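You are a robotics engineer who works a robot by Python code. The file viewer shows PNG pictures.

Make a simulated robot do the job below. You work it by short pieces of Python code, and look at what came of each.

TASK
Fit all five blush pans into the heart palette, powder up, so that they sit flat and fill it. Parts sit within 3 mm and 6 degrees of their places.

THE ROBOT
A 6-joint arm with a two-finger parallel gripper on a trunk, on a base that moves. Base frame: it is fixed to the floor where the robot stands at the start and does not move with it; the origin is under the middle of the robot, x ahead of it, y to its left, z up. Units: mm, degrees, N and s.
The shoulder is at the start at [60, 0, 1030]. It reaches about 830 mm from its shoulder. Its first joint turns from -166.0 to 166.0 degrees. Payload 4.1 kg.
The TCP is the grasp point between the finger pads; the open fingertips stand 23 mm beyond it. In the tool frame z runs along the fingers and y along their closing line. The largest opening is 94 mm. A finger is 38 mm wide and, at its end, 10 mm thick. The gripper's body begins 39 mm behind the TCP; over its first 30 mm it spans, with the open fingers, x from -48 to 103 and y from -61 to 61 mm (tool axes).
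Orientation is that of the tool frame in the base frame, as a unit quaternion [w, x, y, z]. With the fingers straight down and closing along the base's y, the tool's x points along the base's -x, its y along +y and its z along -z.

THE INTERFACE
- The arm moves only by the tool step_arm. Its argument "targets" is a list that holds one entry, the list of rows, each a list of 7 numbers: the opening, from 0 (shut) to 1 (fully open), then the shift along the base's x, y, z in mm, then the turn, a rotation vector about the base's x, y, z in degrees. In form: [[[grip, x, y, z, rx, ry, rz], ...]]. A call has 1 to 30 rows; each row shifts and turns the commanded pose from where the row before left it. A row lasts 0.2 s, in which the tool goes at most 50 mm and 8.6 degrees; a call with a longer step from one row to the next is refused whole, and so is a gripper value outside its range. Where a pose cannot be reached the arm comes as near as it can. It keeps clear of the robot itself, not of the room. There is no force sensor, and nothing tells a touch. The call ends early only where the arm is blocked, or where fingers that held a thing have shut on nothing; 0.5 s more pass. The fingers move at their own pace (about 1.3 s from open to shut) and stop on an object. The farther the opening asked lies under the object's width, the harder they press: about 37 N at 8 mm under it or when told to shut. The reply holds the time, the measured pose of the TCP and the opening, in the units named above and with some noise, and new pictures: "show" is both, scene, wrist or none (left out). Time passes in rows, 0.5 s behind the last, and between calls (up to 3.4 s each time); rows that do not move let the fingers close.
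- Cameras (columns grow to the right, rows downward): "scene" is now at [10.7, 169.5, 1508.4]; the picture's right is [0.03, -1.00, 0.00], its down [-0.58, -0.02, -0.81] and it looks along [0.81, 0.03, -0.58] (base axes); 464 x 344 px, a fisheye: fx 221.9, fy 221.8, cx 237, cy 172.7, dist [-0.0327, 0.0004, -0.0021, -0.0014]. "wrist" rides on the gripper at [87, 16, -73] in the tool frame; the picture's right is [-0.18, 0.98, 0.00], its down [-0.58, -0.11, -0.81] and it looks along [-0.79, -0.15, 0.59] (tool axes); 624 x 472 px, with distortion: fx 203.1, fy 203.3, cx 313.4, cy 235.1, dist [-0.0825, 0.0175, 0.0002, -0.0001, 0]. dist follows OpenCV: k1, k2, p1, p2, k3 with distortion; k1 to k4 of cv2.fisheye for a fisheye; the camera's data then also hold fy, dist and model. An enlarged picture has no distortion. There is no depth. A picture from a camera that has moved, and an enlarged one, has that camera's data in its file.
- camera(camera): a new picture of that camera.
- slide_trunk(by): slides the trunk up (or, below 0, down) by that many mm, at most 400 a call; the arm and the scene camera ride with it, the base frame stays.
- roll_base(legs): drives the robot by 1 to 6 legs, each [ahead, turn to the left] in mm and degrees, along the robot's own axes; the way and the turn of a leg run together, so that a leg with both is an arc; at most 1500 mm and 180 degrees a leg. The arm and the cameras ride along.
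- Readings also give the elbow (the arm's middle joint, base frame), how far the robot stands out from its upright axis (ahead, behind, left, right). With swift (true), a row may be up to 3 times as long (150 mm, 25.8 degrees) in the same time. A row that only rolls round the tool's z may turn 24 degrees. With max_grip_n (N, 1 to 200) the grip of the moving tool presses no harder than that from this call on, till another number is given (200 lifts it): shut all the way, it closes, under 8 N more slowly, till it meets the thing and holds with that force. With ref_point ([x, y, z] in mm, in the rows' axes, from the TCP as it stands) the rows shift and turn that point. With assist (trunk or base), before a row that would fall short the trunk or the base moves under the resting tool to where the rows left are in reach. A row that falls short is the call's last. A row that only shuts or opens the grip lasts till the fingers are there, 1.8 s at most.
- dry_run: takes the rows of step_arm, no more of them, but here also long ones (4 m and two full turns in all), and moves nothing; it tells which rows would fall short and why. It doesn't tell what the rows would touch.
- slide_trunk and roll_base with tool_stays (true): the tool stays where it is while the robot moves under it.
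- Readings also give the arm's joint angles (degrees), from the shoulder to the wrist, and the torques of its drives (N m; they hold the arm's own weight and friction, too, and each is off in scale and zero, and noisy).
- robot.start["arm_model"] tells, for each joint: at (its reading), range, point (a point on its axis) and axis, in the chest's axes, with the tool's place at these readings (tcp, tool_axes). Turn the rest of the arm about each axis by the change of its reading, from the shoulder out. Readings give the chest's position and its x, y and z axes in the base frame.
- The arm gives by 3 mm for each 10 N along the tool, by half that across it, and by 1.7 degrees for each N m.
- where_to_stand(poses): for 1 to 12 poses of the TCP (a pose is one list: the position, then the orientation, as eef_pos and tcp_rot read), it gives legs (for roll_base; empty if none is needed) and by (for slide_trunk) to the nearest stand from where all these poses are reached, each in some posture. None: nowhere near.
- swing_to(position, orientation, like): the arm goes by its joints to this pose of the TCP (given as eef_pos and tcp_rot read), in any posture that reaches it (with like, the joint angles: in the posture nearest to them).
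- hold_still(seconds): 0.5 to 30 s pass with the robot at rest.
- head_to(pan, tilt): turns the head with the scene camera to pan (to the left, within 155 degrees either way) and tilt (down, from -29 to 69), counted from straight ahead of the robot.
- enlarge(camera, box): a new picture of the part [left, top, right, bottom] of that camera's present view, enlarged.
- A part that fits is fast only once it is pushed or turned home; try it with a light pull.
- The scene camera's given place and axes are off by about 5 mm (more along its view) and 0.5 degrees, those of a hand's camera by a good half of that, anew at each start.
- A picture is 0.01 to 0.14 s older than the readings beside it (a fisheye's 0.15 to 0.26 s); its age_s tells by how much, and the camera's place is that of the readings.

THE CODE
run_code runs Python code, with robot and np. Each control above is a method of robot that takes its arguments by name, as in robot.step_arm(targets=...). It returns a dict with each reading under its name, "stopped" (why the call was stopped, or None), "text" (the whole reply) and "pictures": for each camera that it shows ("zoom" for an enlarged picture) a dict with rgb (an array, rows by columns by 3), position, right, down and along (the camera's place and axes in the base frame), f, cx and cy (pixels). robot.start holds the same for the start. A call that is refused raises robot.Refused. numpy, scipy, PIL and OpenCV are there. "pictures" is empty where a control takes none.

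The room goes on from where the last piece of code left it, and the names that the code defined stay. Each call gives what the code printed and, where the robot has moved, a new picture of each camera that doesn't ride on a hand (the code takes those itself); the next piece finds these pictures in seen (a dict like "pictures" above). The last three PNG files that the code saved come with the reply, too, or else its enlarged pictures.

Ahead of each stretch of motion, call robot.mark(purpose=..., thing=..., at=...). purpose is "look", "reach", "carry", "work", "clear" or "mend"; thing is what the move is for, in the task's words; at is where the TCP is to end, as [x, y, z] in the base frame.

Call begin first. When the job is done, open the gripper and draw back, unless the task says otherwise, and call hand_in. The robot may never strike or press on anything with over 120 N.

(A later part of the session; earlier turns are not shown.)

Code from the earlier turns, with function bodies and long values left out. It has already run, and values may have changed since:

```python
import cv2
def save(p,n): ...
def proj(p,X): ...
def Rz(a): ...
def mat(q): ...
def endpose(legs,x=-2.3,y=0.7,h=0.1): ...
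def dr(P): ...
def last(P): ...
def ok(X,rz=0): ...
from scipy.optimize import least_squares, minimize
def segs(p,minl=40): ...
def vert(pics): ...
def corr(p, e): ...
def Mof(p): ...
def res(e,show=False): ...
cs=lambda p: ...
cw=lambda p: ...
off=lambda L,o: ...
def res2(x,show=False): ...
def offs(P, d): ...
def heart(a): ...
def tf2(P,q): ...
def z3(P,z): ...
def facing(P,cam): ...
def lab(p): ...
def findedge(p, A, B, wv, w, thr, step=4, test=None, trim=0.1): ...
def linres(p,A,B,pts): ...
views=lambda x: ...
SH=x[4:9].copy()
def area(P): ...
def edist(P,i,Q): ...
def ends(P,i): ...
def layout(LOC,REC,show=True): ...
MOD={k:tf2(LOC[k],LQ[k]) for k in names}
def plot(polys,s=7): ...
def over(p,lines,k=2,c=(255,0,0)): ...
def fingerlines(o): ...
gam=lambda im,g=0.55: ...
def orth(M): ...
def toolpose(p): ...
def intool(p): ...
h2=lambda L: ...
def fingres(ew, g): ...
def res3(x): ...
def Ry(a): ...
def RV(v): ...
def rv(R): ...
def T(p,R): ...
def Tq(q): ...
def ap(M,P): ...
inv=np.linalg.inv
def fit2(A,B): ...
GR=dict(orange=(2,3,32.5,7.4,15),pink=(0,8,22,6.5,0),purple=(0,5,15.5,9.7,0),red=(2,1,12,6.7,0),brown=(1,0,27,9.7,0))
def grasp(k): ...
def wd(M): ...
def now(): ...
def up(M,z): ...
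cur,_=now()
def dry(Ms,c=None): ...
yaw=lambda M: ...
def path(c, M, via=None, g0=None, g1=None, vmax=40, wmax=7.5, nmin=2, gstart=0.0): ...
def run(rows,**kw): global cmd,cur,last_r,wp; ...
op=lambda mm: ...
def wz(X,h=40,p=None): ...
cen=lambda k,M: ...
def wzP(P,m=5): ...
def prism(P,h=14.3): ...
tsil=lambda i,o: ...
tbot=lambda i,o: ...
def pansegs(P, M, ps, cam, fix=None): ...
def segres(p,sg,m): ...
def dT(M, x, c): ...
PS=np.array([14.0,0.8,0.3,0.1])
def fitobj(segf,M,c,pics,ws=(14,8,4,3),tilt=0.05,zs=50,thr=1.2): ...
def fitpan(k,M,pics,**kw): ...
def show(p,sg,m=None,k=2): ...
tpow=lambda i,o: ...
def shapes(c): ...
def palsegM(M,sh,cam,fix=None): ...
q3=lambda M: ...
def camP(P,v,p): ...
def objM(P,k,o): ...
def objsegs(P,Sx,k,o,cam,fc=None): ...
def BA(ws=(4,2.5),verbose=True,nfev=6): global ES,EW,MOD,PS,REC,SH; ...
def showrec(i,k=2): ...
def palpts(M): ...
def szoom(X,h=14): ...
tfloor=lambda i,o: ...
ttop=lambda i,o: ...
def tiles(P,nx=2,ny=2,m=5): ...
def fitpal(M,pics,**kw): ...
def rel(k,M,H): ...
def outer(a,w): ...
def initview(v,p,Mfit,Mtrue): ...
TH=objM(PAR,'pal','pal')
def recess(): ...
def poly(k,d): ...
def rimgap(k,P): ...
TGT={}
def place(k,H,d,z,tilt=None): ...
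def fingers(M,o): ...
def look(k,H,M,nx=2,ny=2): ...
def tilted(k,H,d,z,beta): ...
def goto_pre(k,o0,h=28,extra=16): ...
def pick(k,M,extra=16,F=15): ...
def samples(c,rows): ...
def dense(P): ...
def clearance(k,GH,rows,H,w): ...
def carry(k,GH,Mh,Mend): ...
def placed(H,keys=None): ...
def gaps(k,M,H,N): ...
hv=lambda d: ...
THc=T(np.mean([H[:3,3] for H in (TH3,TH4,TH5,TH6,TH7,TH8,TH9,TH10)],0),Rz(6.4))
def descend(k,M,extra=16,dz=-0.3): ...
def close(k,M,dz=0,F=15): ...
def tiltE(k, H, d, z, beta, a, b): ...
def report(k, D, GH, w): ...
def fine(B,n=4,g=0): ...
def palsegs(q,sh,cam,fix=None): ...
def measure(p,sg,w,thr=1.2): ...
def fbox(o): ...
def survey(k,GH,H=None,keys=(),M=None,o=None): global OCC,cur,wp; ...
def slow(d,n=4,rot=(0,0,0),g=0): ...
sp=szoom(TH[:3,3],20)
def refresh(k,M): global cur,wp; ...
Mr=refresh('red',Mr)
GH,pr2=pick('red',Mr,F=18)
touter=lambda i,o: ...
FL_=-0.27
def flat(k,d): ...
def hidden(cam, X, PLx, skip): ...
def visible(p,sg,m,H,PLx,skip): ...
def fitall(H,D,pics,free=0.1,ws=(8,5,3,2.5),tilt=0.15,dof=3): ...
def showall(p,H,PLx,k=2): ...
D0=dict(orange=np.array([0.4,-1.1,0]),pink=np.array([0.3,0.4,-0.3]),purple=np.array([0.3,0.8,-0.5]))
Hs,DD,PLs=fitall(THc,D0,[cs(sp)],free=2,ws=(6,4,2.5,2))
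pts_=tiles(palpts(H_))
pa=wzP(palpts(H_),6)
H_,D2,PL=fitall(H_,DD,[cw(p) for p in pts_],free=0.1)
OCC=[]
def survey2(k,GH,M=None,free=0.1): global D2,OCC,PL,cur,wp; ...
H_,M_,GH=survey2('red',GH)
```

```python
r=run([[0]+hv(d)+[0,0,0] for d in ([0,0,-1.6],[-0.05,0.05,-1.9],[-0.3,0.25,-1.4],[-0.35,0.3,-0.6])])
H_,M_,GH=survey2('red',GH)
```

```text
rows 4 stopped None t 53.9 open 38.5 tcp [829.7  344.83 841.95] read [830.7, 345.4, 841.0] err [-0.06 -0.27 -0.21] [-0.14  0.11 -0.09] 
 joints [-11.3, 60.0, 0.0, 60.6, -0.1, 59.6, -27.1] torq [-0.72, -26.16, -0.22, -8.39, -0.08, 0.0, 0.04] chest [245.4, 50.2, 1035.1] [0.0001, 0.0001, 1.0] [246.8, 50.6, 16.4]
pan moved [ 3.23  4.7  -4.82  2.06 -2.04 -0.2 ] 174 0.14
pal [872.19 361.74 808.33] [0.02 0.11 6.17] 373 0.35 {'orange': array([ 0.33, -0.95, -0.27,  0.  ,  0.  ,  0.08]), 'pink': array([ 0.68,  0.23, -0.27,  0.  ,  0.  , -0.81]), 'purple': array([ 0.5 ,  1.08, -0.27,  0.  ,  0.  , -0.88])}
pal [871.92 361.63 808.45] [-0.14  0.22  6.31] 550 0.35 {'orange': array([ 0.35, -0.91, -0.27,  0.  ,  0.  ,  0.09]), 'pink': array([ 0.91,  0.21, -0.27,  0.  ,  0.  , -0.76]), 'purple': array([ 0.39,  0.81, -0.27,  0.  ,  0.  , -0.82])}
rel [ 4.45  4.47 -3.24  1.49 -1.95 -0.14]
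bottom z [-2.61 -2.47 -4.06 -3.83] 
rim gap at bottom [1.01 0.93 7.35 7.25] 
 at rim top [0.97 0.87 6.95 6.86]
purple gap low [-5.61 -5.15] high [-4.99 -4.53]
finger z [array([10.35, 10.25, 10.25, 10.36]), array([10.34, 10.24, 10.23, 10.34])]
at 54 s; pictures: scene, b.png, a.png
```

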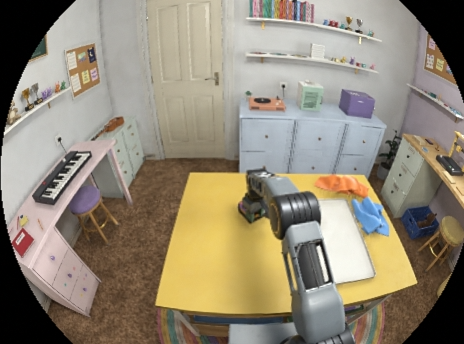

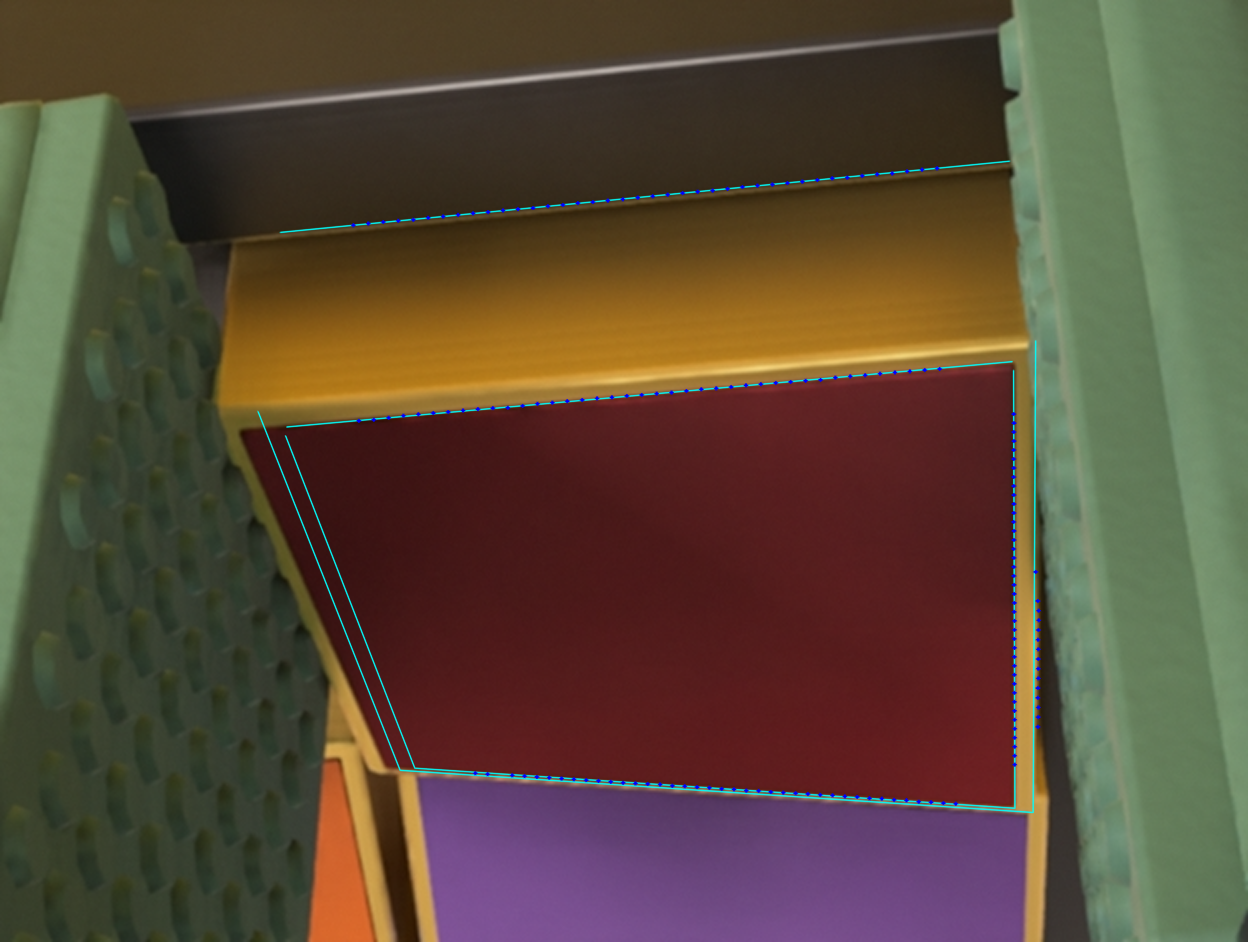

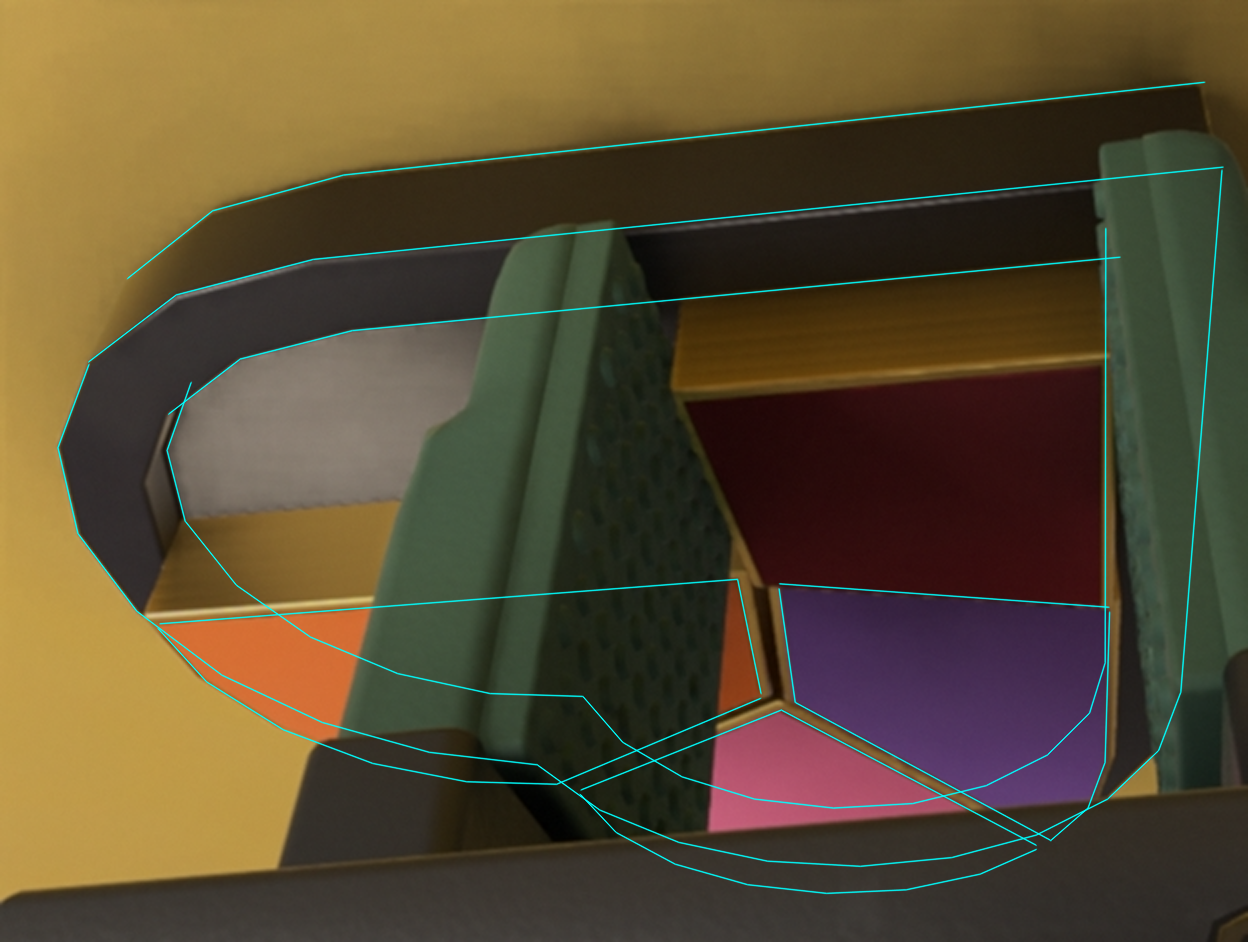

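```python
Mx,*_=fitpan('red',Mr,[cw(pr2)],tilt=5,ws=(20,12,6,3)); GH=inv(T(*toolpose(pr2)))@Mx
def survey2(k,GH,M=None,free=0.1,ws=(5,3),tilt=2):
    global cur,wp,OCC,PL,D2
    wp=robot.camera(camera='wrist')['pictures']['wrist']; cur=T(*toolpose(wp)); M=cur@GH; o=last_r['opening']
    OCC=[]; pb=wzP(ap(M,prism(MOD[k])),10); M1,x,n,e,Ms=fitpan(k,M,[cw(pb)],tilt=tilt,ws=ws); print('pan moved',x,n,round(e,2))
    save(show(cw(pb),pansegs(MOD[k],M1,PS,cw(pb)['position'])[0],Ms[0][1]),'b.png')
    OCC=fbox(o)+[ap(M1,prism(MOD[k])),ap(cur,[(x,y,z) for x in (27,-27) for y in (50,-50) for z in (-38,-60)])]
    pts_=tiles(palpts(THc)); pa=wzP(palpts(THc),6)
    H1,_,_=fitall(THc,DD,[cw(pa)],free=0.02,ws=(12,7,4))
    H1,D2,PL=fitall(H1,DD,[cw(p) for p in pts_],free=free); OCC=[]
    save(showall(cw(pa),H1,PL),'a.png'); print('rel',rel(k,M1,H1)); report(k,inv(H1)@M1,inv(cur)@M1,o)
    return H1,M1,inv(cur)@M1
H_,M_,GH=survey2('red',GH)
```

```text
pan moved [-0.14 -0.14 -0.03 -0.26  0.3   0.04] 160 0.12
pal [872.19 361.74 808.32] [0.02 0.1  6.2 ] 371 0.34 {'orange': array([ 0.33, -0.95, -0.27,  0.  ,  0.  ,  0.08]), 'pink': array([ 0.68,  0.23, -0.27,  0.  ,  0.  , -0.81]), 'purple': array([ 0.5 ,  1.08, -0.27,  0.  ,  0.  , -0.88])}
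pal [871.91 361.63 808.46] [-0.14  0.22  6.31] 548 0.35 {'orange': array([ 0.35, -0.91, -0.27,  0.  ,  0.  ,  0.09]), 'pink': array([ 0.92,  0.21, -0.27,  0.  ,  0.  , -0.76]), 'purple': array([ 0.4 ,  0.81, -0.27,  0.  ,  0.  , -0.83])}
rel [ 0.19 -0.25  1.65 -0.31  0.59  0.09]
bottom z [1.45 1.49 1.91 1.77] 
rim gap at bottom [1.26 1.32 0.91 0.97] 
 at rim top [1.27 1.33 0.94 1.01]
purple gap low [0.42 1.03] high [0.27 0.89]
finger z [array([10.35, 10.25, 10.25, 10.35]), array([10.34, 10.23, 10.23, 10.33])]
at 54 s; pictures: b.png, a.png
```

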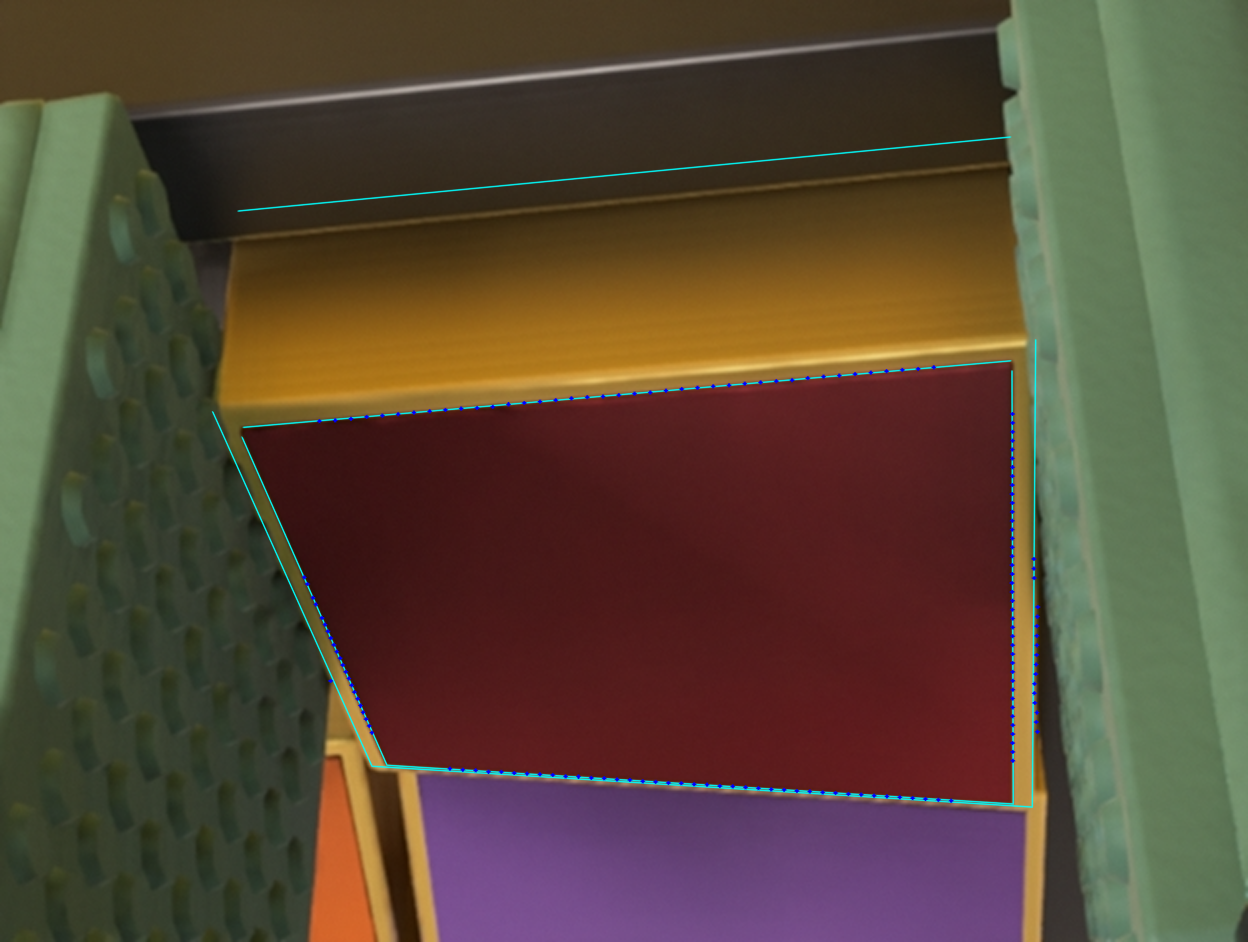

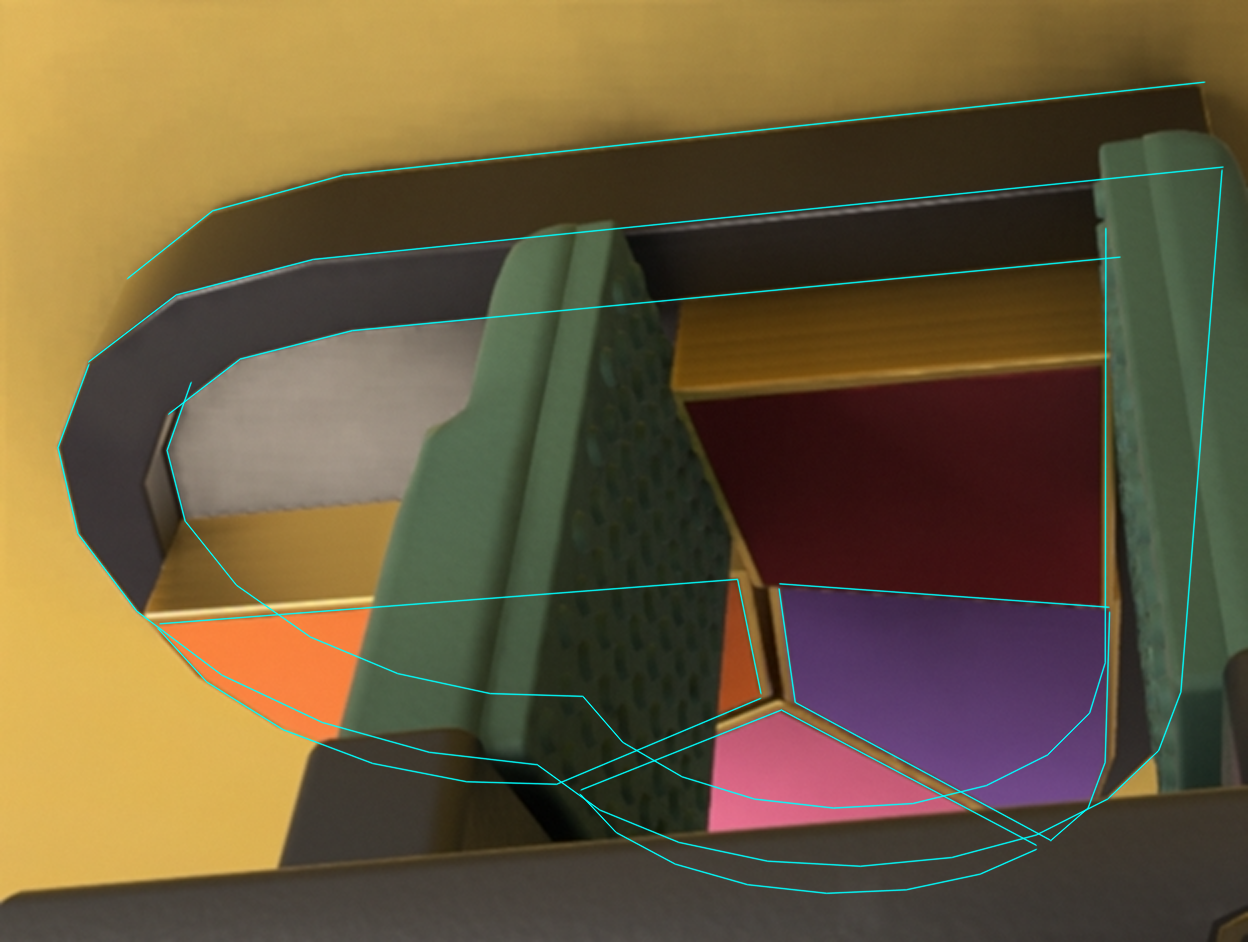

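```python
r=run(slow([-0.85,0.75,-1.6],3))
H_,M_,GH=survey2('red',GH); d=rel('red',M_,H_)
if d[1]-d[0]>0.5 and d[2]<1.3:
    robot.mark(purpose='clear',thing='red blush pan',at=[float(v) for v in cur[:3,3]+[0,0,25]])
    r=run([[op(47)]+[0]*6])
    save(wzP(palpts(THc),6),'c.png')
```

```text
rows 3 stopped None t 54.7 open 38.5 tcp [829.44 344.64 841.46] read [829.4, 345.0, 841.5] err [ 0.61 -1.1   0.89] [-0.11 -0.14 -0.01] 
 joints [-11.4, 59.8, 0.0, 61.1, -0.2, 59.2, -26.8] torq [-3.11, -26.54, -0.02, -6.98, 0.36, 0.31, 0.07] chest [245.5, 50.0, 1035.1] [0.0002, -0.0001, 1.0] [246.8, 50.6, 16.4]
pan moved [-0.04 -0.03  0.11  0.16  0.02  0.13] 165 0.17
pal [873.13 361.22 808.93] [0.12 0.07 6.32] 399 0.35 {'orange': array([ 0.33, -0.95, -0.27,  0.  ,  0.  ,  0.08]), 'pink': array([ 0.68,  0.23, -0.27,  0.  ,  0.  , -0.81]), 'purple': array([ 0.51,  1.08, -0.27,  0.  ,  0.  , -0.87])}
pal [872.85 361.15 809.1 ] [0.03 0.11 6.42] 562 0.34 {'orange': array([ 0.31, -0.89, -0.27,  0.  ,  0.  ,  0.11]), 'pink': array([ 0.73,  0.15, -0.27,  0.  ,  0.  , -0.76]), 'purple': array([ 0.64,  1.04, -0.27,  0.  ,  0.  , -0.83])}
rel [-0.88  0.26  0.75 -0.32  0.47  0.19]
bottom z [0.6  0.58 0.95 0.87] 
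rim gap at bottom [0.1  0.23 0.48 0.61] 
 at rim top [0.11 0.23 0.52 0.65]
purple gap low [1.37 2.05] high [1.23 1.92]
finger z [array([9.28, 9.15, 9.12, 9.25]), array([9.41, 9.28, 9.32, 9.45])]
rows 1 stopped None t 55.5 open 47.4 tcp [826.8  347.36 840.54] read [828.2, 346.2, 840.9] err [-2.03  1.61 -0.03] [-0.12 -0.13 -0.08] 
 joints [-11.6, 59.6, 0.0, 61.5, -0.3, 59.0, -26.6] torq [-0.41, -26.11, -0.19, -8.51, 0.05, 0.23, -0.1] chest [245.3, 50.1, 1035.1] [0.0, 0.0, 1.0] [246.8, 50.6, 16.4]
at 56 s; pictures: scene, b.png, a.png, c.png
```

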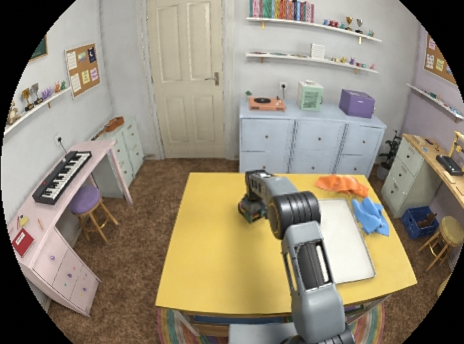

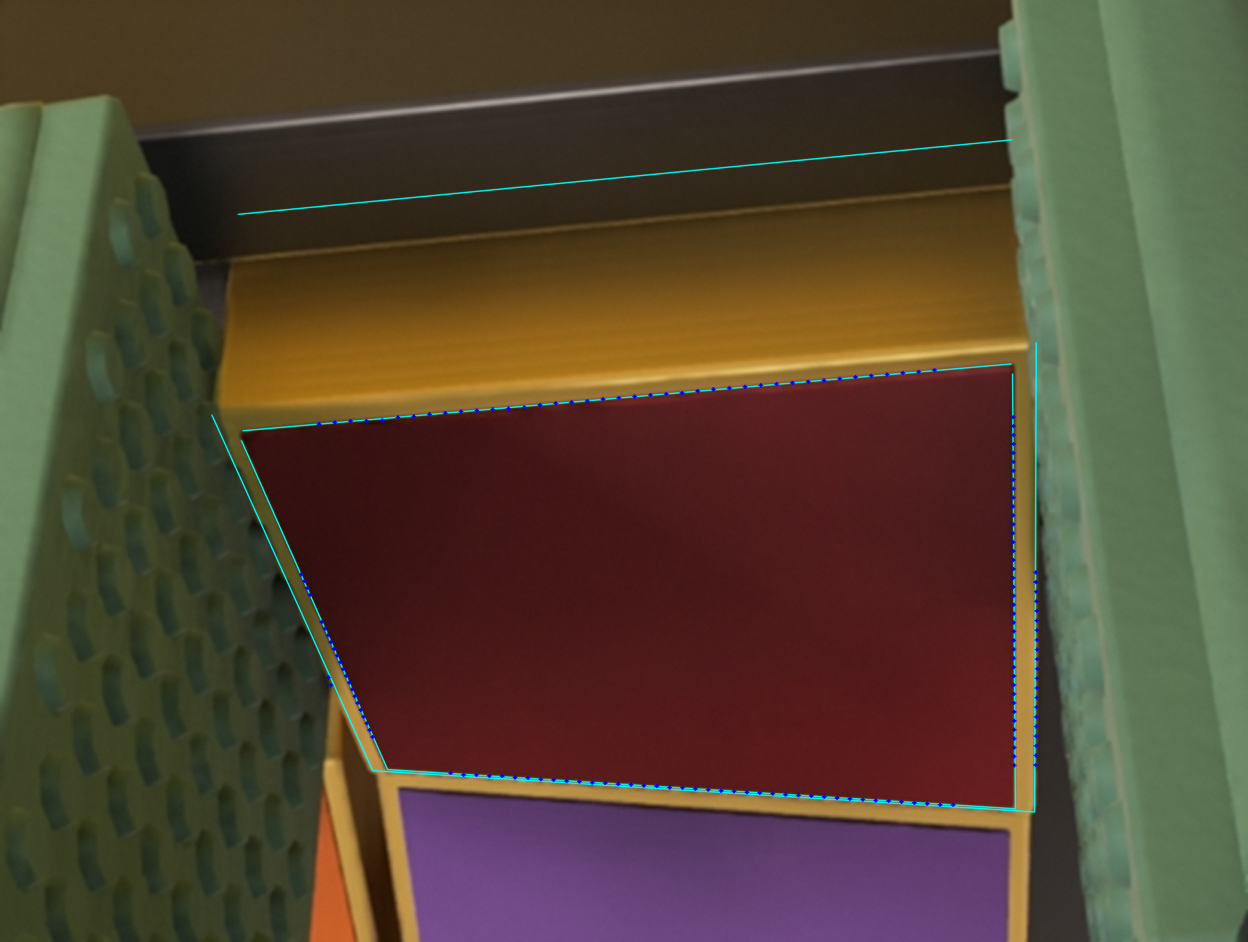

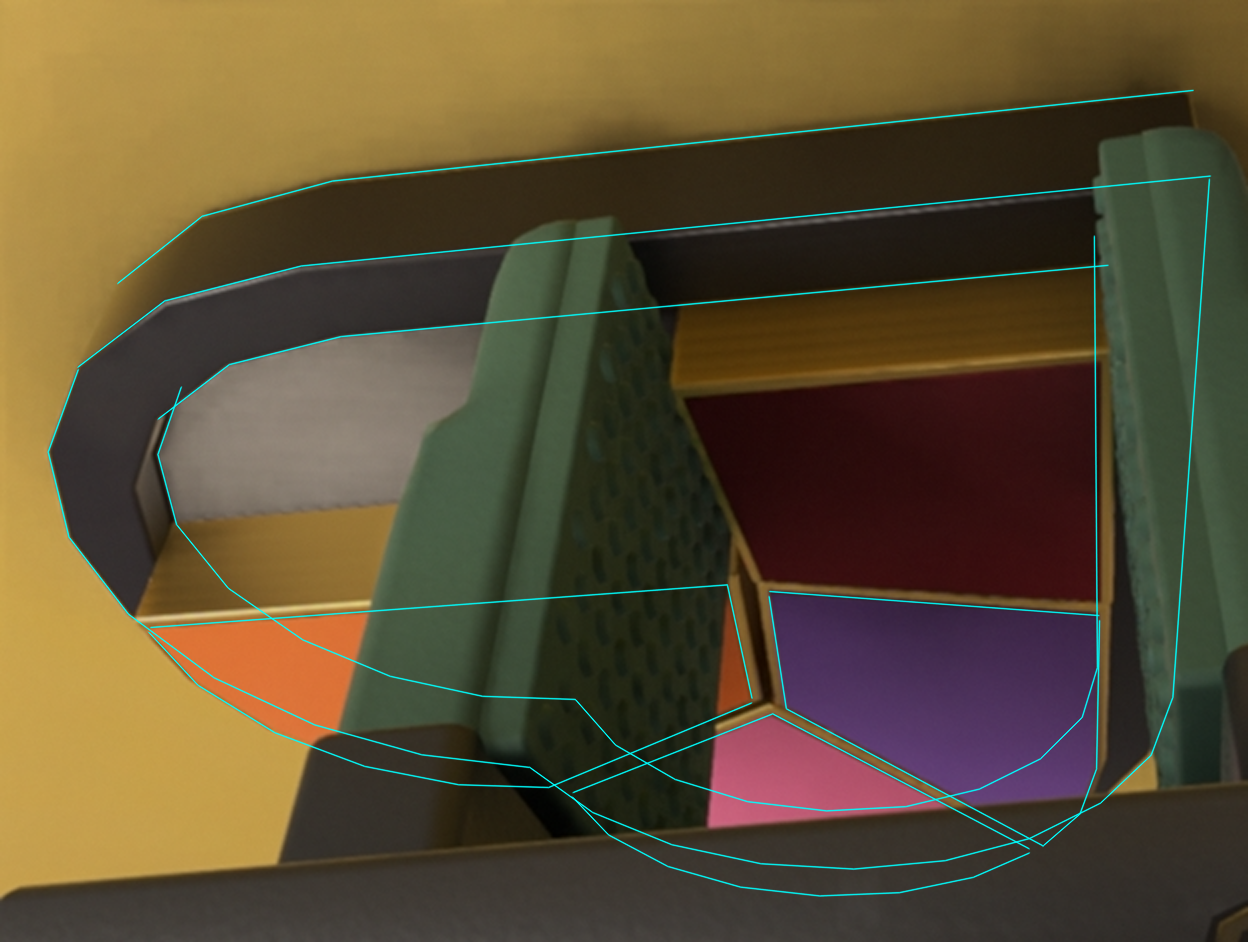

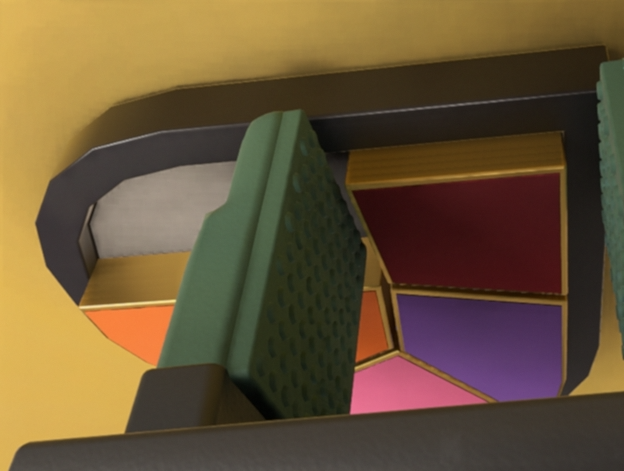

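```python
GR['brown']=(0,1,46,10.4,0)
Mb,pb1=goto_pre('brown',47.4,h=18)
sp2=szoom(TH[:3,3],20); save(cv2.resize(sp2['rgb'],None,fx=2,fy=2,interpolation=cv2.INTER_CUBIC),'b.png')
DD['red']=np.array([-0.85,0.25,0.2]); OCC=[]
Hs,DD,PL=fitall(THc,DD,[cs(sp2)],free=2,ws=(6,4,2.5,2))
Gb=inv(grasp('brown')[0])
for beta,z,d in ((0,5.0,[0,-0.8,0]),(4,3.0,[0,-0.7,0]),(4,3.0,[0.1,0.2,0])):
    print(beta,d); report('brown',tiltE('brown',np.eye(4),d,z,beta,2,3),Gb,28.4)
print(rimgap('orange',poly('orange',DD['orange'])))
```

```text
every row is in reach [[ 0.5   0.04 -0.17 11.5   0.   -0.   -0.04]
 [ 0.5   1.86 -7.13 24.35  0.01 -0.01 -1.57]]
rows 11 stopped None t 58.3 open 44.5 tcp [894.36  84.05 852.74] read [894.7, 84.8, 854.3] err [-2.55 -0.67 -2.06] [-0.11  0.12 -0.02] 
 joints [14.9, 57.8, 0.0, 62.7, 0.2, 59.6, 4.3] torq [-1.39, -26.77, -0.14, -7.56, -0.06, -0.01, 0.06] chest [245.4, 50.1, 1035.1] [0.0, 0.0001, 1.0] [246.8, 50.6, 16.4]
[ 0.1   0.46  0.24  0.02 -0.01 -0.09] 250 0.18773880513853491
pal [873.6  360.47 807.61] [ 0.07 -0.01  6.36] 466 0.12 {'orange': array([ 0.36, -0.97, -0.27,  0.  ,  0.  ,  0.08]), 'pink': array([ 0.73,  0.18, -0.27,  0.  ,  0.  , -0.94]), 'purple': array([ 0.63,  1.17, -0.27,  0.  ,  0.  , -0.95]), 'red': array([-1.09,  0.04, -0.27,  0.  ,  0.  ,  0.16])}
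0 [0, -0.8, 0]
bottom z [5. 5. 5. 5. 5. 5. 5.] 
rim gap at bottom [0.41 0.41 0.37 0.37 0.34 0.34 0.38 0.38 0.48 0.48] 
 at rim top [0.41 0.41 0.37 0.37 0.34 0.34 0.38 0.38 0.48 0.48]
red gap low [1.54 1.46] high [1.54 1.46]
orange gap low [0.31 0.21] high [0.31 0.21]
finger z [array([15.4, 15.4, 15.4, 15.4]), array([15.4, 15.4, 15.4, 15.4])]
4 [0, -0.7, 0]
bottom z [5.03 5.02 3.   3.   3.15 3.58 4.23] 
rim gap at bottom [0.48 0.48 0.45 0.45 0.43 0.42 0.47 0.45 0.56 0.55] 
 at rim top [0.32 0.32 0.29 0.3  0.3  0.32 0.39 0.41 0.53 0.54]
red gap low [1.47 1.4 ] high [1.43 1.34]
orange gap low [0.31 0.21] high [0.94 0.84]
finger z [array([13.4 , 13.39, 12.69, 12.7 ]), array([15.38, 15.37, 16.07, 16.08])]
4 [0.1, 0.2, 0]
bottom z [5.03 5.02 3.   3.   3.15 3.58 4.23] 
rim gap at bottom [1.19 1.19 1.25 1.24 1.33 1.32 1.36 1.34 1.33 1.32] 
 at rim top [1.03 1.03 1.09 1.09 1.2  1.21 1.28 1.29 1.31 1.32]
red gap low [0.96 0.88] high [0.91 0.83]
orange gap low [-0.4 -0.5] high [0.23 0.13]
finger z [array([13.4 , 13.39, 12.69, 12.7 ]), array([15.38, 15.37, 16.07, 16.08])]
[0.23 0.25 0.4  0.41 0.62 0.64 0.88 0.9  1.14 1.16]
at 58 s; pictures: scene, a.png, b.png
```

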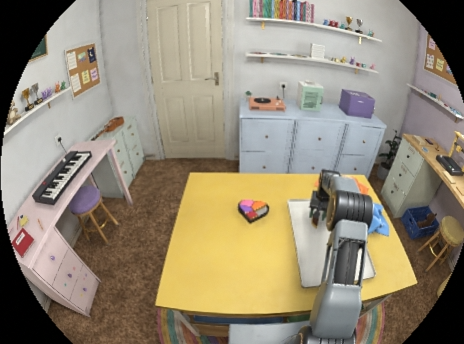

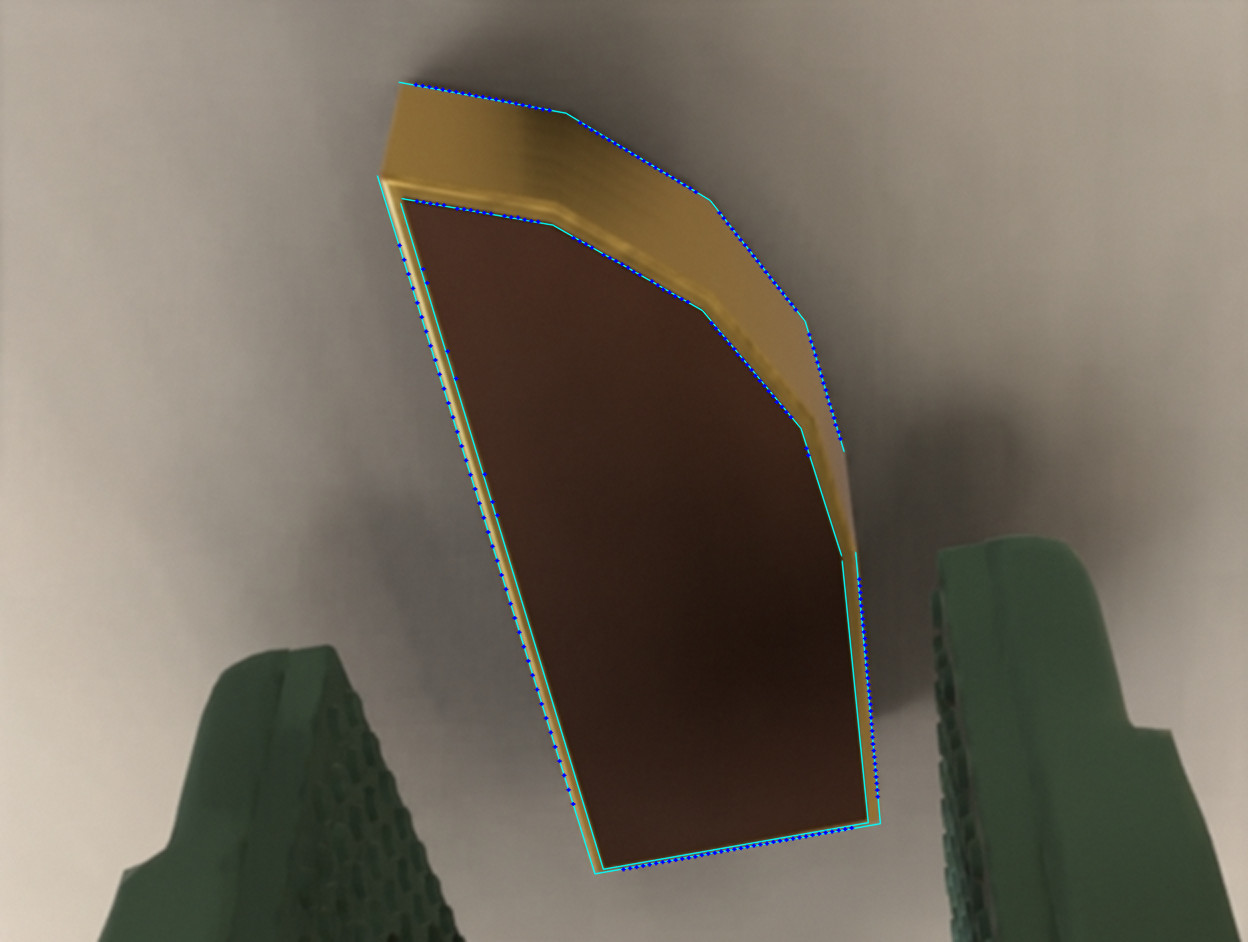

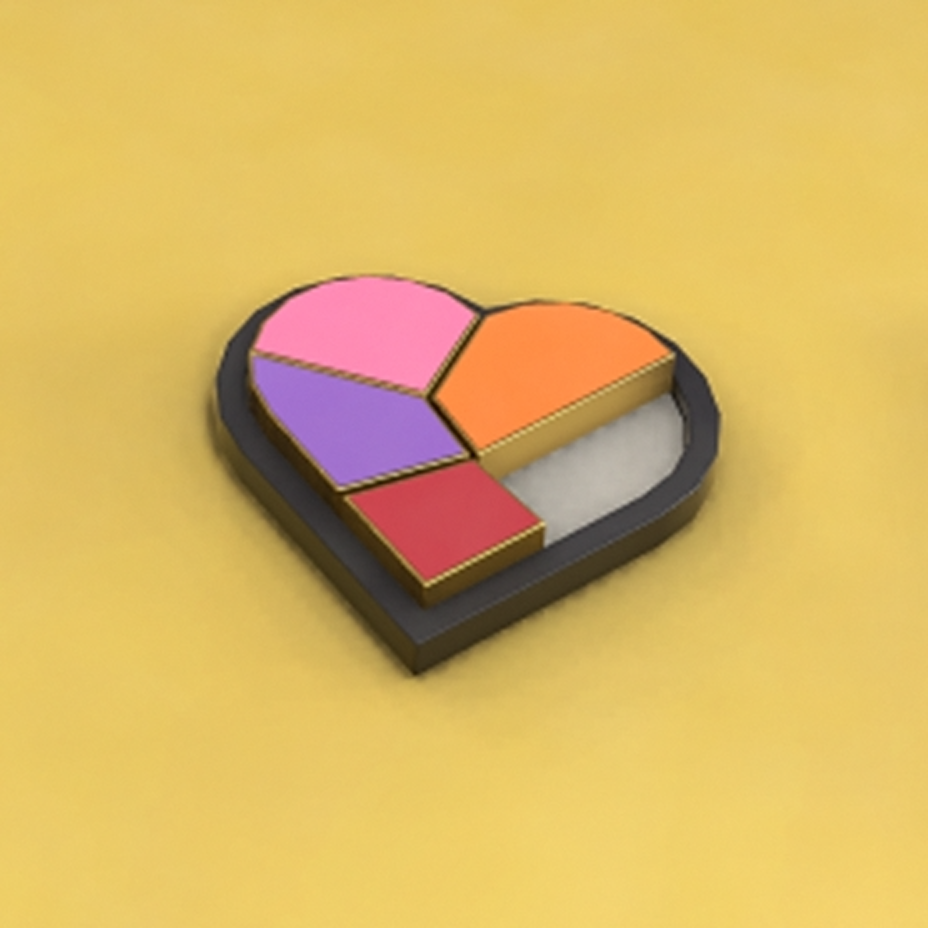

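```python
_ps=pansegs
tbr=lambda i,o: i[1]>3.5 and i[1]>0.55*i[2] and o[1]<0.4*o[2] and o[2]>i[2]+4
def pansegs(P,M,ps,cam,fix=None):
    sg,fc=_ps(P,M,ps,cam,fix)
    if len(P)==7: sg=[(s[0],s[1],(0,1,-1),tbr) if i%2==0 else s for i,s in enumerate(sg)]
    return sg,fc
Mb=refresh('brown',Mb)
G,w=grasp('brown'); A=up(Mb@G,-0.5)
run(fine(A,4,op(w+16)))
Mb2=refresh('brown',Mb); print('fingers',np.hstack(fingers(inv(Mb2)@cur,w)))
h=np.mean([f[:,2] for f in fingers(inv(Mb2)@cur,w)])
if 9.9<h<11.0: GH,pb3=close('brown',Mb2,F=15)
```

```text
settled by [-0.09 -0.08  0.2 ] 334 0.219124561456417
rows 4 stopped None t 59.5 open 44.5 tcp [895.72  88.07 838.22] read [895.2, 87.3, 838.7] err [-1.83  0.72 -0.17] [ 0.1  -0.06  0.14] 
 joints [14.6, 59.3, 0.0, 62.6, 0.3, 57.7, 4.5] torq [-0.7, -25.87, -0.13, -8.23, -0.04, -0.03, 0.01] chest [245.3, 50.1, 1035.1] [0.0, 0.0, 1.0] [246.8, 50.6, 16.4]
settled by [ 0.71  0.39 -0.22] 318 0.2312803530361931
fingers [[ -4.95 -55.73  11.54  15.44 -35.03  11.51]
 [-32.02 -29.07  11.63 -11.64  -8.37  11.61]
 [-39.04 -36.19  11.64  -4.62  -1.24  11.6 ]
 [-11.97 -62.86  11.55  22.45 -27.91  11.5 ]]
at 60 s; pictures: scene, 560_zoom.png, 563_zoom.png
```

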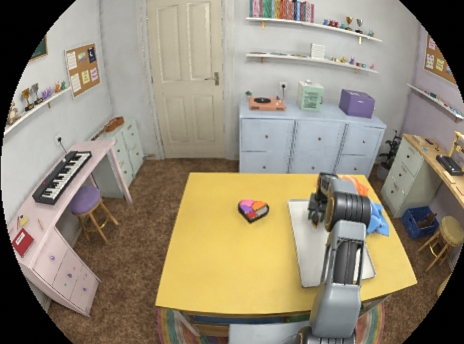

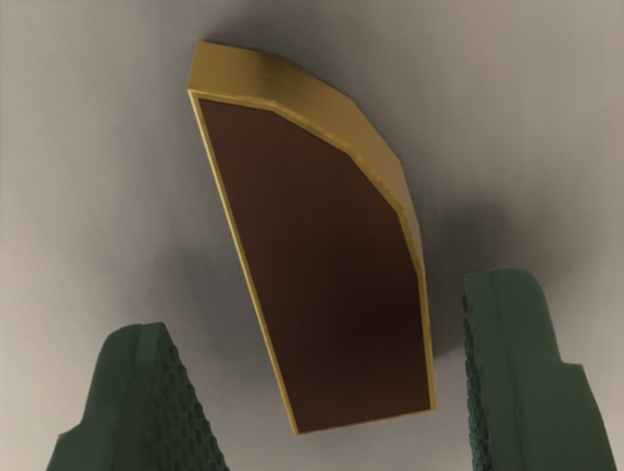

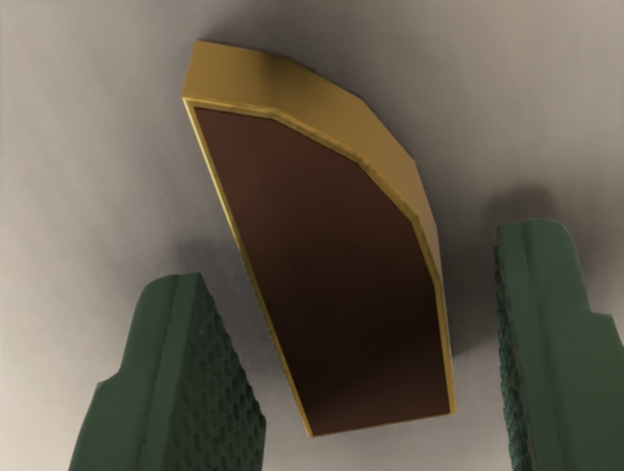

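```python
GH,pb3=close('brown',Mb2,dz=-0.9,F=15)
```

```text
rows 2 stopped None t 61.0 open 28.1 tcp [894.73  87.76 835.89] read [895.4, 86.5, 837.3] err [-2.82  0.41 -1.6 ] [0.11 0.09 0.12] 
 joints [14.6, 59.4, 0.0, 62.6, 0.3, 57.6, 4.5] torq [-0.58, -26.0, -0.06, -8.14, -0.05, 0.04, 0.01] chest [245.4, 50.1, 1035.1] [0.0, 0.0, 1.0] [246.8, 50.6, 16.4]
w 29.054816791887028 [-1.24  0.16 -1.18  0.13  0.08  0.4 ] 237 0.16263037316105766
grasp off [-0.54  0.36  0.05] [ 0.1   0.01 -0.12]
[[ -4.86 -55.22  10.41  15.68 -34.67  10.44]
 [-31.74 -28.36  10.46 -11.2   -7.8   10.49]
 [-38.81 -35.43  10.45  -4.13  -0.73  10.51]
 [-11.93 -62.29  10.4   22.75 -27.59  10.45]]
at 61 s; pictures: scene, b.png
```

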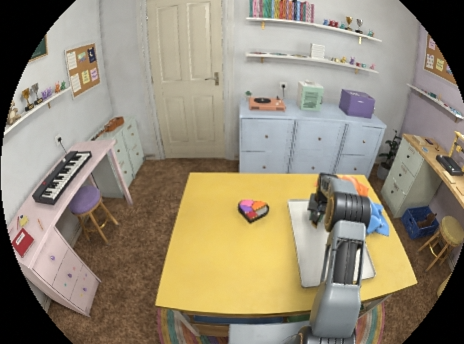

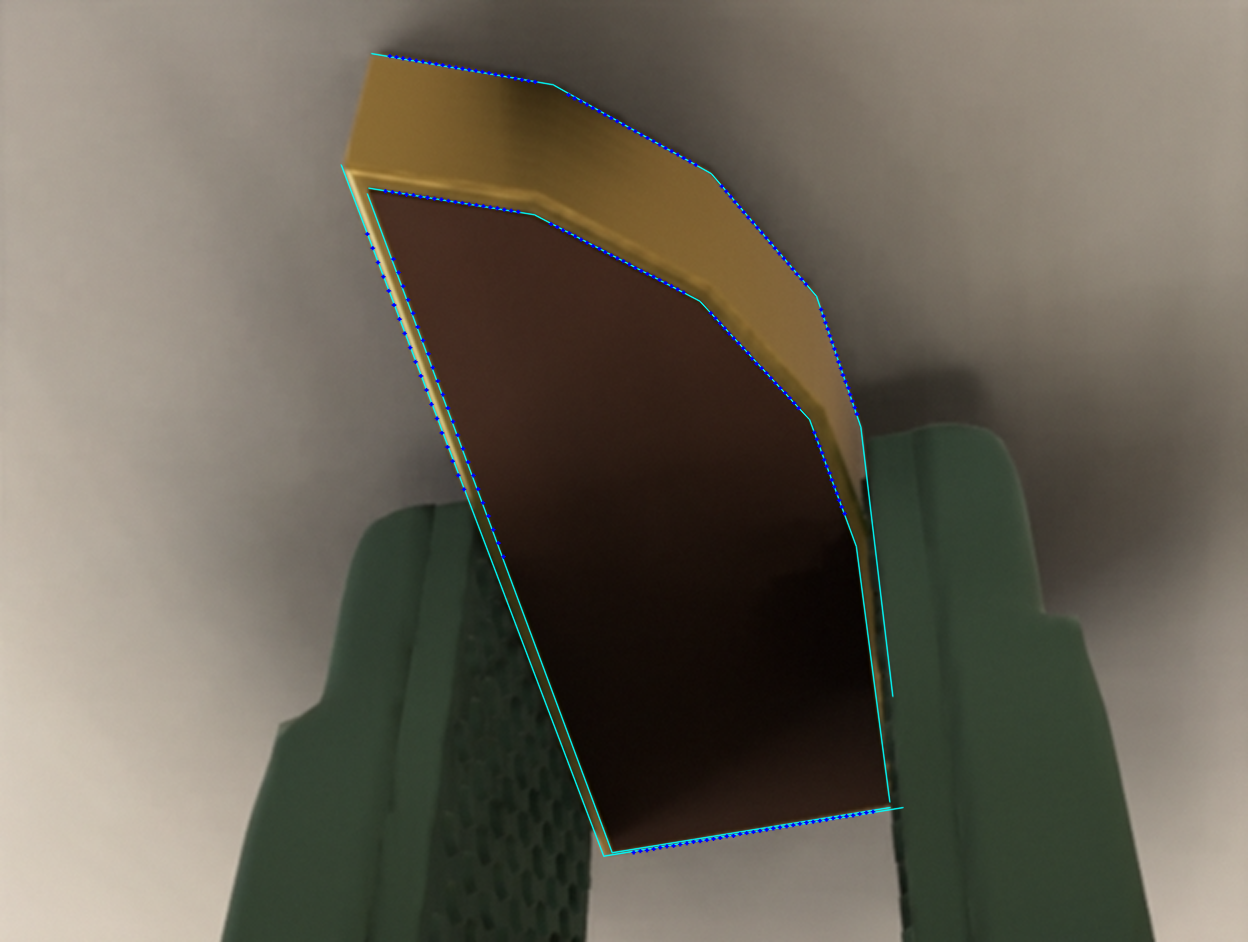

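```python
carry('brown',GH,tiltE('brown',THc,[-1,-7.5,0],10,3,2,3),tiltE('brown',THc,[0,-0.3,0],3.3,3,2,3))
H_,M_,GH=survey2('brown',GH,ws=(10,5,3))
```

```text
every row is in reach {'orange': 5.7, 'pink': 21.7, 'purple': 6.3, 'red': 5.1}
rows 21 stopped None t 65.6 open 28.1 tcp [872.15 319.4  853.88] read [872.5, 319.5, 854.0] err [ 2.11 -0.26  0.22] [ 0.14 -0.1  -0.05] 
 joints [-6.9, 62.8, 0.0, 52.9, 2.0, 61.4, -118.8] torq [-0.91, -27.61, -0.24, -8.28, -0.08, -0.08, 0.05] chest [245.4, 50.2, 1035.1] [0.0001, 0.0002, 1.0] [246.8, 50.6, 16.4]
pan moved [-0.07  0.03 -0.27 -0.45 -0.08 -0.13] 196 0.11
pal [872.64 361.86 806.63] [ 0.16 -0.01  6.37] 506 0.17 {'orange': array([ 0.36, -0.98, -0.27,  0.  ,  0.  ,  0.08]), 'pink': array([ 0.73,  0.19, -0.27,  0.  ,  0.  , -0.94]), 'purple': array([ 0.63,  1.17, -0.27,  0.  ,  0.  , -0.95]), 'red': array([-1.09,  0.04, -0.27,  0.  ,  0.  ,  0.16])}
pal [872.64 361.75 806.81] [0.11 0.01 6.35] 976 0.2 {'orange': array([ 0.34, -1.07, -0.27,  0.  ,  0.  ,  0.09]), 'pink': array([ 0.59,  0.21, -0.27,  0.  ,  0.  , -0.75]), 'purple': array([ 0.61,  1.11, -0.27,  0.  ,  0.  , -0.96]), 'red': array([-1.09,  0.02, -0.27,  0.  ,  0.  ,  0.03])}
rel [ 4.08 -9.11 13.35  1.84 -2.27 -0.24]
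bottom z [14.36 14.   12.54 12.7  12.87 13.24 13.76] 
rim gap at bottom [-2.41 -2.54 -4.05 -4.11 -6.62 -6.68 -8.28 -8.34 -8.83 -8.88] 
 at rim top [-2.41 -2.54 -4.05 -4.11 -6.62 -6.68 -8.28 -8.34 -8.83 -8.88]
red gap low [10.11  9.98] high [10.11  9.96]
orange gap low [3.4  3.01] high [3.4  3.01]
finger z [array([23.35, 23.43, 22.86, 22.78]), array([24.95, 25.03, 25.6 , 25.52])]
at 66 s; pictures: scene, b.png, a.png
```

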